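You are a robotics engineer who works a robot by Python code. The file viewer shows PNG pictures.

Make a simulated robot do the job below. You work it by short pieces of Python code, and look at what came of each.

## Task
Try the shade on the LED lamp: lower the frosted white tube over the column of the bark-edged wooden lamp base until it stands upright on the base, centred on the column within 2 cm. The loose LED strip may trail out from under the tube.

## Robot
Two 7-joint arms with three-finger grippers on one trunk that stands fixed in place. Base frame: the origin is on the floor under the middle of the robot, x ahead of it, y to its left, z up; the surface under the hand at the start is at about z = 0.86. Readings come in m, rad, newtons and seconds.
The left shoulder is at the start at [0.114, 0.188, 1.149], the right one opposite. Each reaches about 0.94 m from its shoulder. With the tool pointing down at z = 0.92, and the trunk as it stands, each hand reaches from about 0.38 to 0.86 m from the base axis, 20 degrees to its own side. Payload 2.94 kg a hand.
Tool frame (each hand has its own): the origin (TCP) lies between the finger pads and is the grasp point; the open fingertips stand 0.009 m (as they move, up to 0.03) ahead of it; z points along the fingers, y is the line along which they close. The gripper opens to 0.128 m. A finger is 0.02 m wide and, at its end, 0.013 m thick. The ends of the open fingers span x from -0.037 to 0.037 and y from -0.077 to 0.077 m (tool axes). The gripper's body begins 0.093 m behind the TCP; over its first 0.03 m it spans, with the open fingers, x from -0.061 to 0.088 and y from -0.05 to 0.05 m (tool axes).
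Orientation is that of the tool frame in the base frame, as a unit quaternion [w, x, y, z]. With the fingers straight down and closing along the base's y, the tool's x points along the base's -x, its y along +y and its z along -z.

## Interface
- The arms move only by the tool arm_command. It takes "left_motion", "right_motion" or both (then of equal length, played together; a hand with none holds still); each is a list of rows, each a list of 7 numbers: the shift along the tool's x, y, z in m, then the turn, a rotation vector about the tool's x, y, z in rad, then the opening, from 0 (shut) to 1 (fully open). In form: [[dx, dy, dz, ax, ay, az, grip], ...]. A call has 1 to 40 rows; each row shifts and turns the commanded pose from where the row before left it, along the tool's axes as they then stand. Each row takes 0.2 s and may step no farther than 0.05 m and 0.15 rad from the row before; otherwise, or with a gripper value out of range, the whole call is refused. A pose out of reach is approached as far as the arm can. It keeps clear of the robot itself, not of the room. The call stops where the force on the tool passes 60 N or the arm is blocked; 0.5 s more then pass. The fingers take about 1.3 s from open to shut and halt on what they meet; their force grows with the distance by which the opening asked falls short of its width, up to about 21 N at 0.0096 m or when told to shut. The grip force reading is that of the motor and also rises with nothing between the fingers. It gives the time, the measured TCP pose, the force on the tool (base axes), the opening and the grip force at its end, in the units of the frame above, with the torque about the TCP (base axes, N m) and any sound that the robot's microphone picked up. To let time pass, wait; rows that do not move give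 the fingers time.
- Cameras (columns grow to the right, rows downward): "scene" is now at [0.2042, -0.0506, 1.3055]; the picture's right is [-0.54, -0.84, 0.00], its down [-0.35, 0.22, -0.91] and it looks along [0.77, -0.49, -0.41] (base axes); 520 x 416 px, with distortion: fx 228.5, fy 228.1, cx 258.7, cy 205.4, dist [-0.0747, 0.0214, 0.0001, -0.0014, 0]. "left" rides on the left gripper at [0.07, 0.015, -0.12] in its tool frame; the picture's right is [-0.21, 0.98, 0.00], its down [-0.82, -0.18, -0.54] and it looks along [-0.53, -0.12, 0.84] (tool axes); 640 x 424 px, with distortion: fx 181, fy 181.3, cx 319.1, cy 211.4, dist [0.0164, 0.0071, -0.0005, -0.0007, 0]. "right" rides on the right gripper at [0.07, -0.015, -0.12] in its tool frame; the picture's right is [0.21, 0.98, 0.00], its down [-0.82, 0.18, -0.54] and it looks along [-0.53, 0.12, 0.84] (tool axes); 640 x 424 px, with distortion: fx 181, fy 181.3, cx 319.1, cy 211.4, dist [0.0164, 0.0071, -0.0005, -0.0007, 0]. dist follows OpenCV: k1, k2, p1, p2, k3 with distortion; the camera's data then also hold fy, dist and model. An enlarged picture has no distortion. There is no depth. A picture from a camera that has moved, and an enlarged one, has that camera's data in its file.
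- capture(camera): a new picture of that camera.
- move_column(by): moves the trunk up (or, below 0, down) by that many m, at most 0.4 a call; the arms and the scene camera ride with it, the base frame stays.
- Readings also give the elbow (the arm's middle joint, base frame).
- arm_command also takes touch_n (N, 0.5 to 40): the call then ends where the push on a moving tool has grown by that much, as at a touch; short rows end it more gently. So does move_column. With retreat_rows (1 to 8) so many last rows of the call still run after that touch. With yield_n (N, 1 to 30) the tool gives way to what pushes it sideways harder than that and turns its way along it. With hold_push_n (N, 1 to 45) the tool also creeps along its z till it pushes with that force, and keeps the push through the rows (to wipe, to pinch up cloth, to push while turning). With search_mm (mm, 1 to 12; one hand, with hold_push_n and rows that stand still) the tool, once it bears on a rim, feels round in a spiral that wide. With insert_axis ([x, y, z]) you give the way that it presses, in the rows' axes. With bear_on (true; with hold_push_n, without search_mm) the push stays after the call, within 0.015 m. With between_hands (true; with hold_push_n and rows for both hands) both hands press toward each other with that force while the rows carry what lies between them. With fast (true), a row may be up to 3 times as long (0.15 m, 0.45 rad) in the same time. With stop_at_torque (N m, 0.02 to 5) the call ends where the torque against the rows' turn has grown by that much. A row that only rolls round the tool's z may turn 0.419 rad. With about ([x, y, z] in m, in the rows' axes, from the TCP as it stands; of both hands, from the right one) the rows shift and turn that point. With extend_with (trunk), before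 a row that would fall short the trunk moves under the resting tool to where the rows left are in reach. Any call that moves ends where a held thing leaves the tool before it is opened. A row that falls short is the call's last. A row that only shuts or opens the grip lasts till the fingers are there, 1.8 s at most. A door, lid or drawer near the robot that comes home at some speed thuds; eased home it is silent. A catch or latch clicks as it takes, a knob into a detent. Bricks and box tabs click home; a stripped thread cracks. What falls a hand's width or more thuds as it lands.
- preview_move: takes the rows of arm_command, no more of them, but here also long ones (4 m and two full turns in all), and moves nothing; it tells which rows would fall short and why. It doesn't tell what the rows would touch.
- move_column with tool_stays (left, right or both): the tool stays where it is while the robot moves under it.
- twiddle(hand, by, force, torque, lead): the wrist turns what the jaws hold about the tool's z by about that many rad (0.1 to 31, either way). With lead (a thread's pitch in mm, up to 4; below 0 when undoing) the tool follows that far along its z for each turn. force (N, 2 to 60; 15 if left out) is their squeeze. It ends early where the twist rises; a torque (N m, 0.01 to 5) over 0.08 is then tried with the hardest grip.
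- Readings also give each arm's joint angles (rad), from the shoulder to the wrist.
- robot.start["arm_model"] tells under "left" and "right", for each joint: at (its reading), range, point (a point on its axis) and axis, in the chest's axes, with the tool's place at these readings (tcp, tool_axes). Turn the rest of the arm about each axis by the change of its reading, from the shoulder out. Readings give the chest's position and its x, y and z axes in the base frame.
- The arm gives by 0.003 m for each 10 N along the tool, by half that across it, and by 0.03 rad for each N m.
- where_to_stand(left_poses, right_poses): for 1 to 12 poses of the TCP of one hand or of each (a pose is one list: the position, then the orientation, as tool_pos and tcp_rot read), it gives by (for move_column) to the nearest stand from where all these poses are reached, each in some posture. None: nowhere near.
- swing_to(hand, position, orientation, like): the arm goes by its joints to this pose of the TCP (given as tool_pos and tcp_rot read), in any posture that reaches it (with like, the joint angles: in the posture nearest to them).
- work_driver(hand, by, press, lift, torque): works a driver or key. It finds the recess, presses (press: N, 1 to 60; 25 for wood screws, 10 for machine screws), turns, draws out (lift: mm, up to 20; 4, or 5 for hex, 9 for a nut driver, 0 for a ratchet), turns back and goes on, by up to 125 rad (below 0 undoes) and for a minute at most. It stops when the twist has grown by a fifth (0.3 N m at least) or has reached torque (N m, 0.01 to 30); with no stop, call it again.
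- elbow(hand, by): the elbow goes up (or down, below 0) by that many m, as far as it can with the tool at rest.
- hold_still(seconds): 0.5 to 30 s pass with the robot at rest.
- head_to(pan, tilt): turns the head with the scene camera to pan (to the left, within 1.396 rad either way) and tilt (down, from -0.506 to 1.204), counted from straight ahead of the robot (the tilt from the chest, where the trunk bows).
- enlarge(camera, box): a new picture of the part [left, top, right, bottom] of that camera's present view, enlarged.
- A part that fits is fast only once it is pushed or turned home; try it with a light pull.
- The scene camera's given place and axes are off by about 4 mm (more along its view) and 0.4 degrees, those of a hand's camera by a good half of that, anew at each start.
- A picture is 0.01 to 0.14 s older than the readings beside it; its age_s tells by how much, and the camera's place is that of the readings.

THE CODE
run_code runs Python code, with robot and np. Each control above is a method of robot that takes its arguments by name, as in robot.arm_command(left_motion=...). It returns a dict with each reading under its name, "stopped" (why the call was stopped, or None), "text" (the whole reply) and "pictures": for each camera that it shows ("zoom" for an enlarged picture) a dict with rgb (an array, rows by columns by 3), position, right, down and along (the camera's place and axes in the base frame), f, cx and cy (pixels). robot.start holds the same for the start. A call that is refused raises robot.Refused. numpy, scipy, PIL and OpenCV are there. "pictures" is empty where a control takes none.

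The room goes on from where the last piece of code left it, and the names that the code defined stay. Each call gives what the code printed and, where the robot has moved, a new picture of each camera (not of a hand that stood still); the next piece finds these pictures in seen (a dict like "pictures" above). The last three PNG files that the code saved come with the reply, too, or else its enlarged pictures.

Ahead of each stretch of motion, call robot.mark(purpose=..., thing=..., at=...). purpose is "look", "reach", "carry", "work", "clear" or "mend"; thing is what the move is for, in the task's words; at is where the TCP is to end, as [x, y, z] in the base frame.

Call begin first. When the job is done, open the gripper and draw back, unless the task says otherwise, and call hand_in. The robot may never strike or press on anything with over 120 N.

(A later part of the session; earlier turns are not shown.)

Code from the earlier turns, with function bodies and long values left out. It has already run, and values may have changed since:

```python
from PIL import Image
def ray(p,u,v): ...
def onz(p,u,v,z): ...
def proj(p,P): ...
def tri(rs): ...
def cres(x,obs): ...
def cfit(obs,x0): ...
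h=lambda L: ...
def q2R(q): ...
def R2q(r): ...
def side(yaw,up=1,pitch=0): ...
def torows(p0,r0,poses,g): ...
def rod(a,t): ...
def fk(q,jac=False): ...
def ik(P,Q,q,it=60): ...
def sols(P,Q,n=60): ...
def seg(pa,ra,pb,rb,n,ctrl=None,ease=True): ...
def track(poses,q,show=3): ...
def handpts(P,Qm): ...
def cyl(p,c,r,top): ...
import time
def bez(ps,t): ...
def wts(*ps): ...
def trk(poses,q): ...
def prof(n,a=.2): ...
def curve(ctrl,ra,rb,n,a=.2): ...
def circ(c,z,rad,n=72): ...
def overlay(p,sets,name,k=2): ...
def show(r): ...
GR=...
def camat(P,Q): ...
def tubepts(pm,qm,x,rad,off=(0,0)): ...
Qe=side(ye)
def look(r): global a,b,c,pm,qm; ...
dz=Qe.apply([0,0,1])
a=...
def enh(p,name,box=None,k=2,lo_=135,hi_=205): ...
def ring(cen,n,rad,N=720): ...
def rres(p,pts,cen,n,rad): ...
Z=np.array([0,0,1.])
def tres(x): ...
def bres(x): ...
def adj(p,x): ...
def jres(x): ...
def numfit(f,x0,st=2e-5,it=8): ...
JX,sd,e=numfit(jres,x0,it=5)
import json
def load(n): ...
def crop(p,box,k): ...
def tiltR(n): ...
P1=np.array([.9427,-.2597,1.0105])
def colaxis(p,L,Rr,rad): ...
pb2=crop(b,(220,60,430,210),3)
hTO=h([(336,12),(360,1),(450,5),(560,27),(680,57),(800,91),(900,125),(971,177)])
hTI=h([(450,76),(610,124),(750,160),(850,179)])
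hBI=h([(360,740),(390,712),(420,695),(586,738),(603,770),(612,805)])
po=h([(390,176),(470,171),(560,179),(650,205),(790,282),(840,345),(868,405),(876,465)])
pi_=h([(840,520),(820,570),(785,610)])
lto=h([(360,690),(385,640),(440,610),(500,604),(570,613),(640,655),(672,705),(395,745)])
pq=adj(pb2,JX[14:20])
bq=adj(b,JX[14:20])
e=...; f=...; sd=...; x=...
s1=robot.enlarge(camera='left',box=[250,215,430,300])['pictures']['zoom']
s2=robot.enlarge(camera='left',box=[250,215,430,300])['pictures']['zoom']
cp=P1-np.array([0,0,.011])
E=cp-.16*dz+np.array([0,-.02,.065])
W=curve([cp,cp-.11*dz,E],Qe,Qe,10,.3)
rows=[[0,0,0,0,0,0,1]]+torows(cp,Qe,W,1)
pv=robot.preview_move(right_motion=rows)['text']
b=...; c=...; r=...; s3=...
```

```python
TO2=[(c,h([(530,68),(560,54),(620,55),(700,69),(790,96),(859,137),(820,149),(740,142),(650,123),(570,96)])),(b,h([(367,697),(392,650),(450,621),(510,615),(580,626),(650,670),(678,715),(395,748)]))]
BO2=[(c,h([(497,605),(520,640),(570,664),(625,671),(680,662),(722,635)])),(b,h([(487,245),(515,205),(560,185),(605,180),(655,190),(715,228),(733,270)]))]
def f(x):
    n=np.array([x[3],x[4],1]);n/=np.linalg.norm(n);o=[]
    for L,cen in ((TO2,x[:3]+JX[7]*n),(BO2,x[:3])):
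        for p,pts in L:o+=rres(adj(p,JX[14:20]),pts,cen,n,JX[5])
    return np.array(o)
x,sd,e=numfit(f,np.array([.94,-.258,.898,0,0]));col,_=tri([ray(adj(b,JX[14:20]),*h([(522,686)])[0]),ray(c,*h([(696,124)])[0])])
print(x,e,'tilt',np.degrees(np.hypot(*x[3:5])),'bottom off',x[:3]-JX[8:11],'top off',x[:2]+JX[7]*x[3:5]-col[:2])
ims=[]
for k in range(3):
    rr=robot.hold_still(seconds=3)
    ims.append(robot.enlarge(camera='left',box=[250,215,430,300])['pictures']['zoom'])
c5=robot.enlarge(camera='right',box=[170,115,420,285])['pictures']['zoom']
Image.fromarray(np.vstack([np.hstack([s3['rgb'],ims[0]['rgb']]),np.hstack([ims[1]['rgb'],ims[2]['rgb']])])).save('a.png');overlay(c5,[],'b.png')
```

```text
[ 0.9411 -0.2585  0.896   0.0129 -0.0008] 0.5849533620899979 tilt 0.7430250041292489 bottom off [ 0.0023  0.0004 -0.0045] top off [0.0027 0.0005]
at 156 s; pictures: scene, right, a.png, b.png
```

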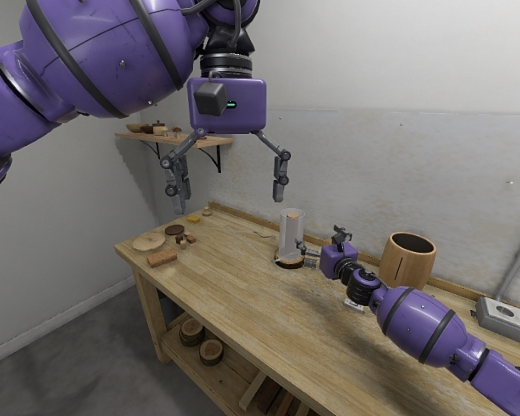

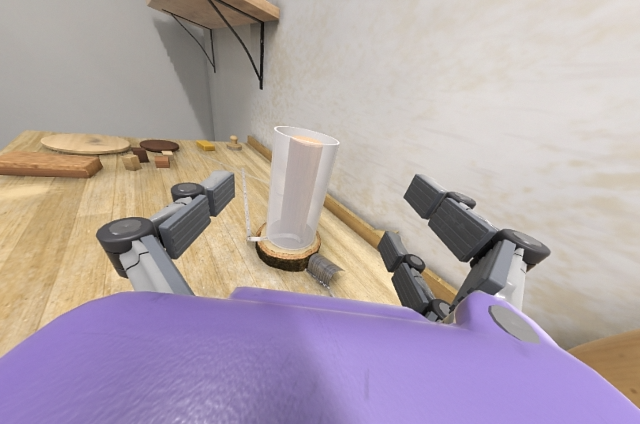

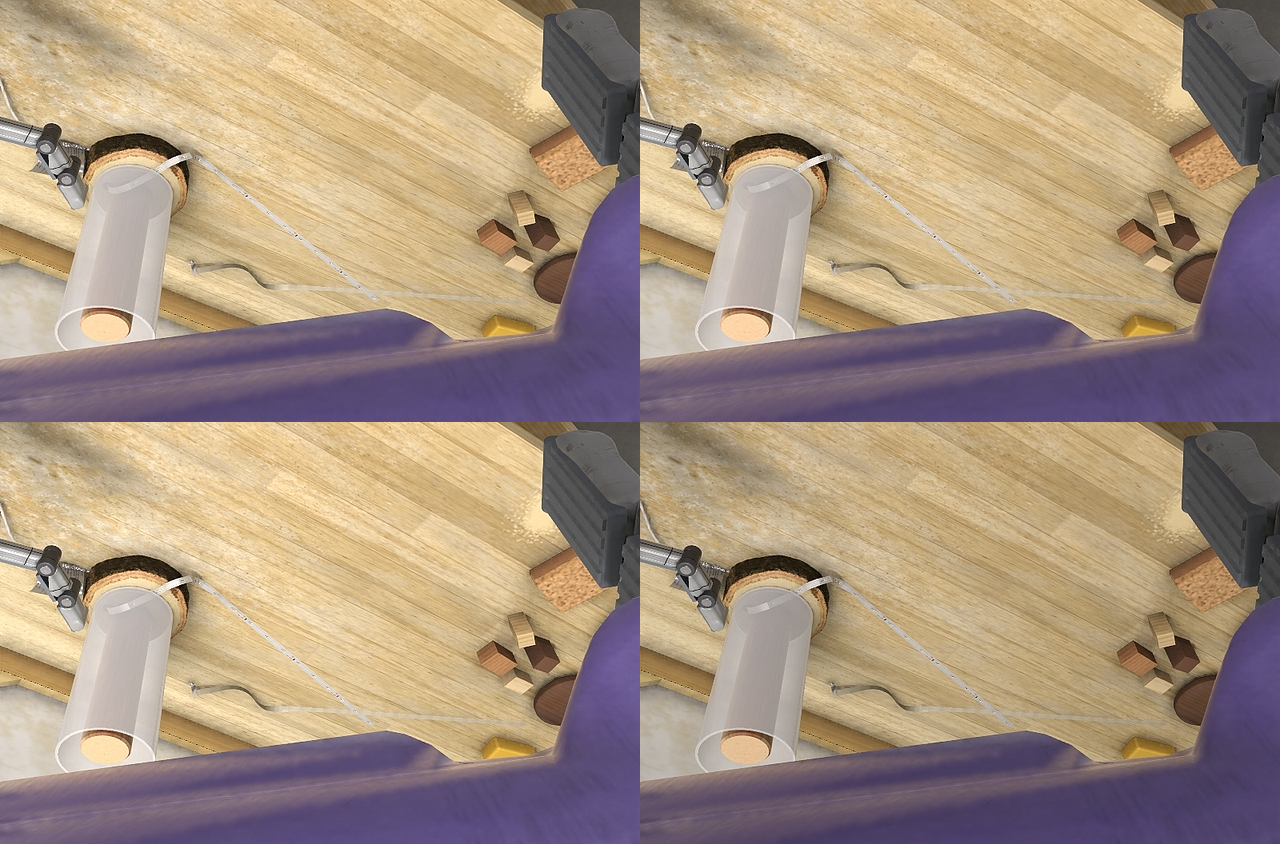

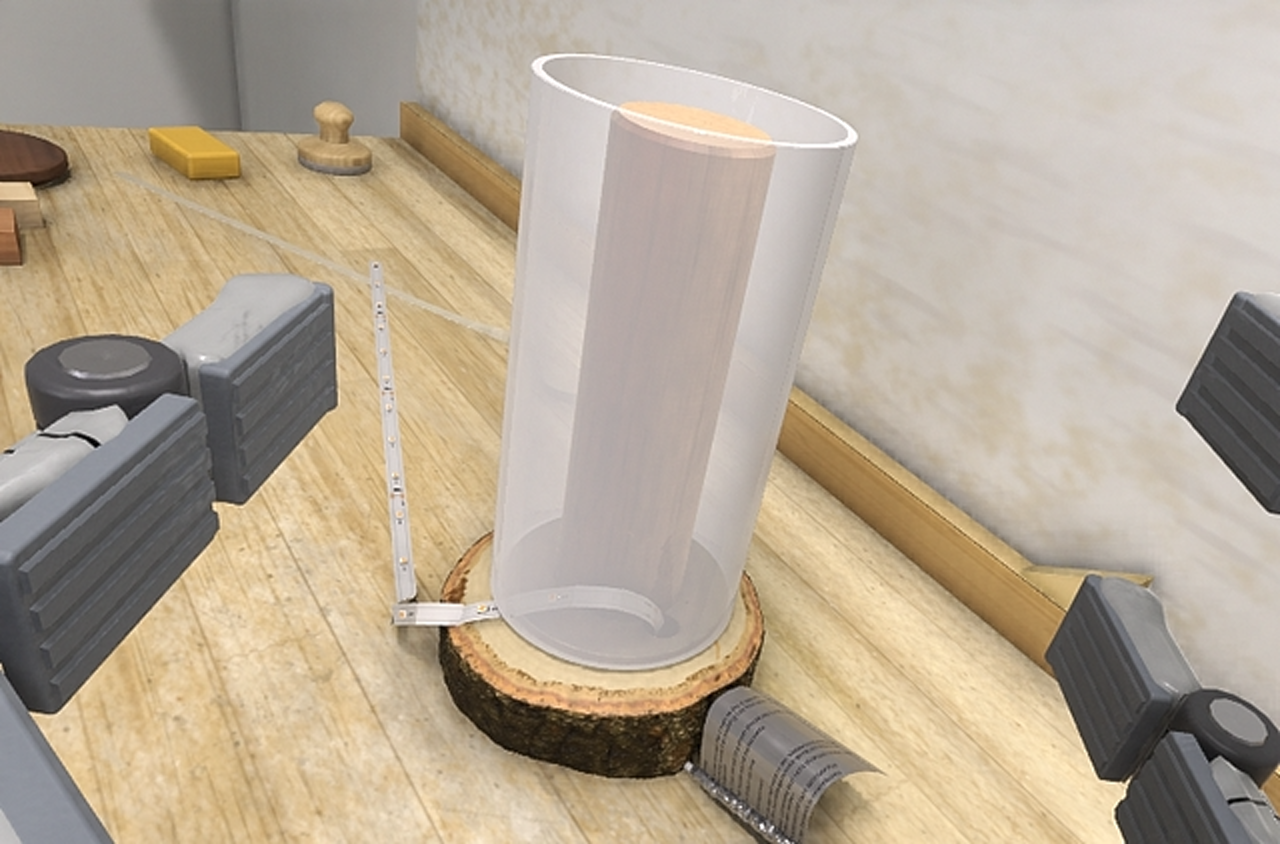

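```python
j=json.load(open('pics/207_right.json'));p={k:(np.array(v) if isinstance(v,list) else v) for k,v in j.items()}
t0_=onz(p,139,172,.86);t1=onz(c5,187.5,131,.86);print(t0_,t1,np.linalg.norm(t1-t0_))
sw=robot.enlarge(camera='left',box=[195,180,255,220]);sw=robot.enlarge(camera='scene',box=[325,280,395,330])
```

```text
[1.0804 0.1788 0.86  ] [ 1.2586 -0.0069  0.86  ] 0.2573790412428186
at 159 s; pictures: 245_zoom.png, 246_zoom.png
```

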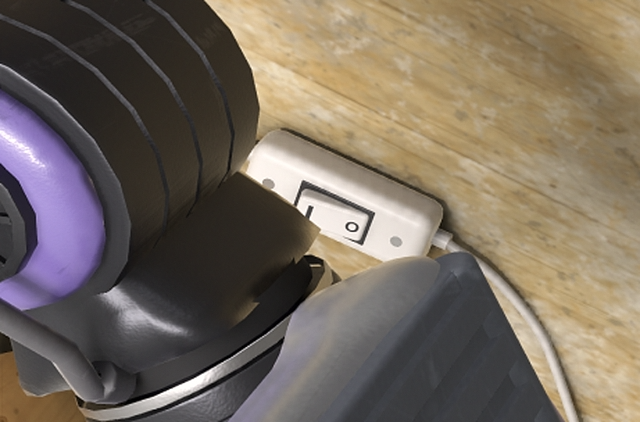

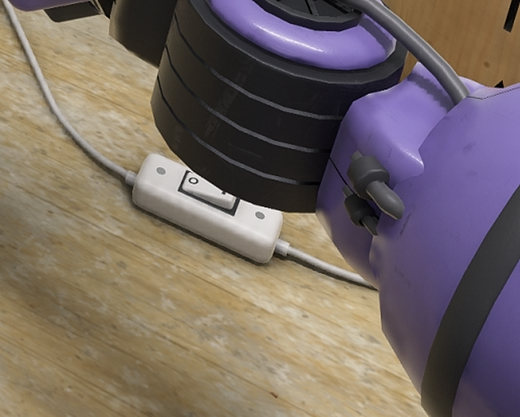

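Request:
hand_in()

```text
Handed in.
```

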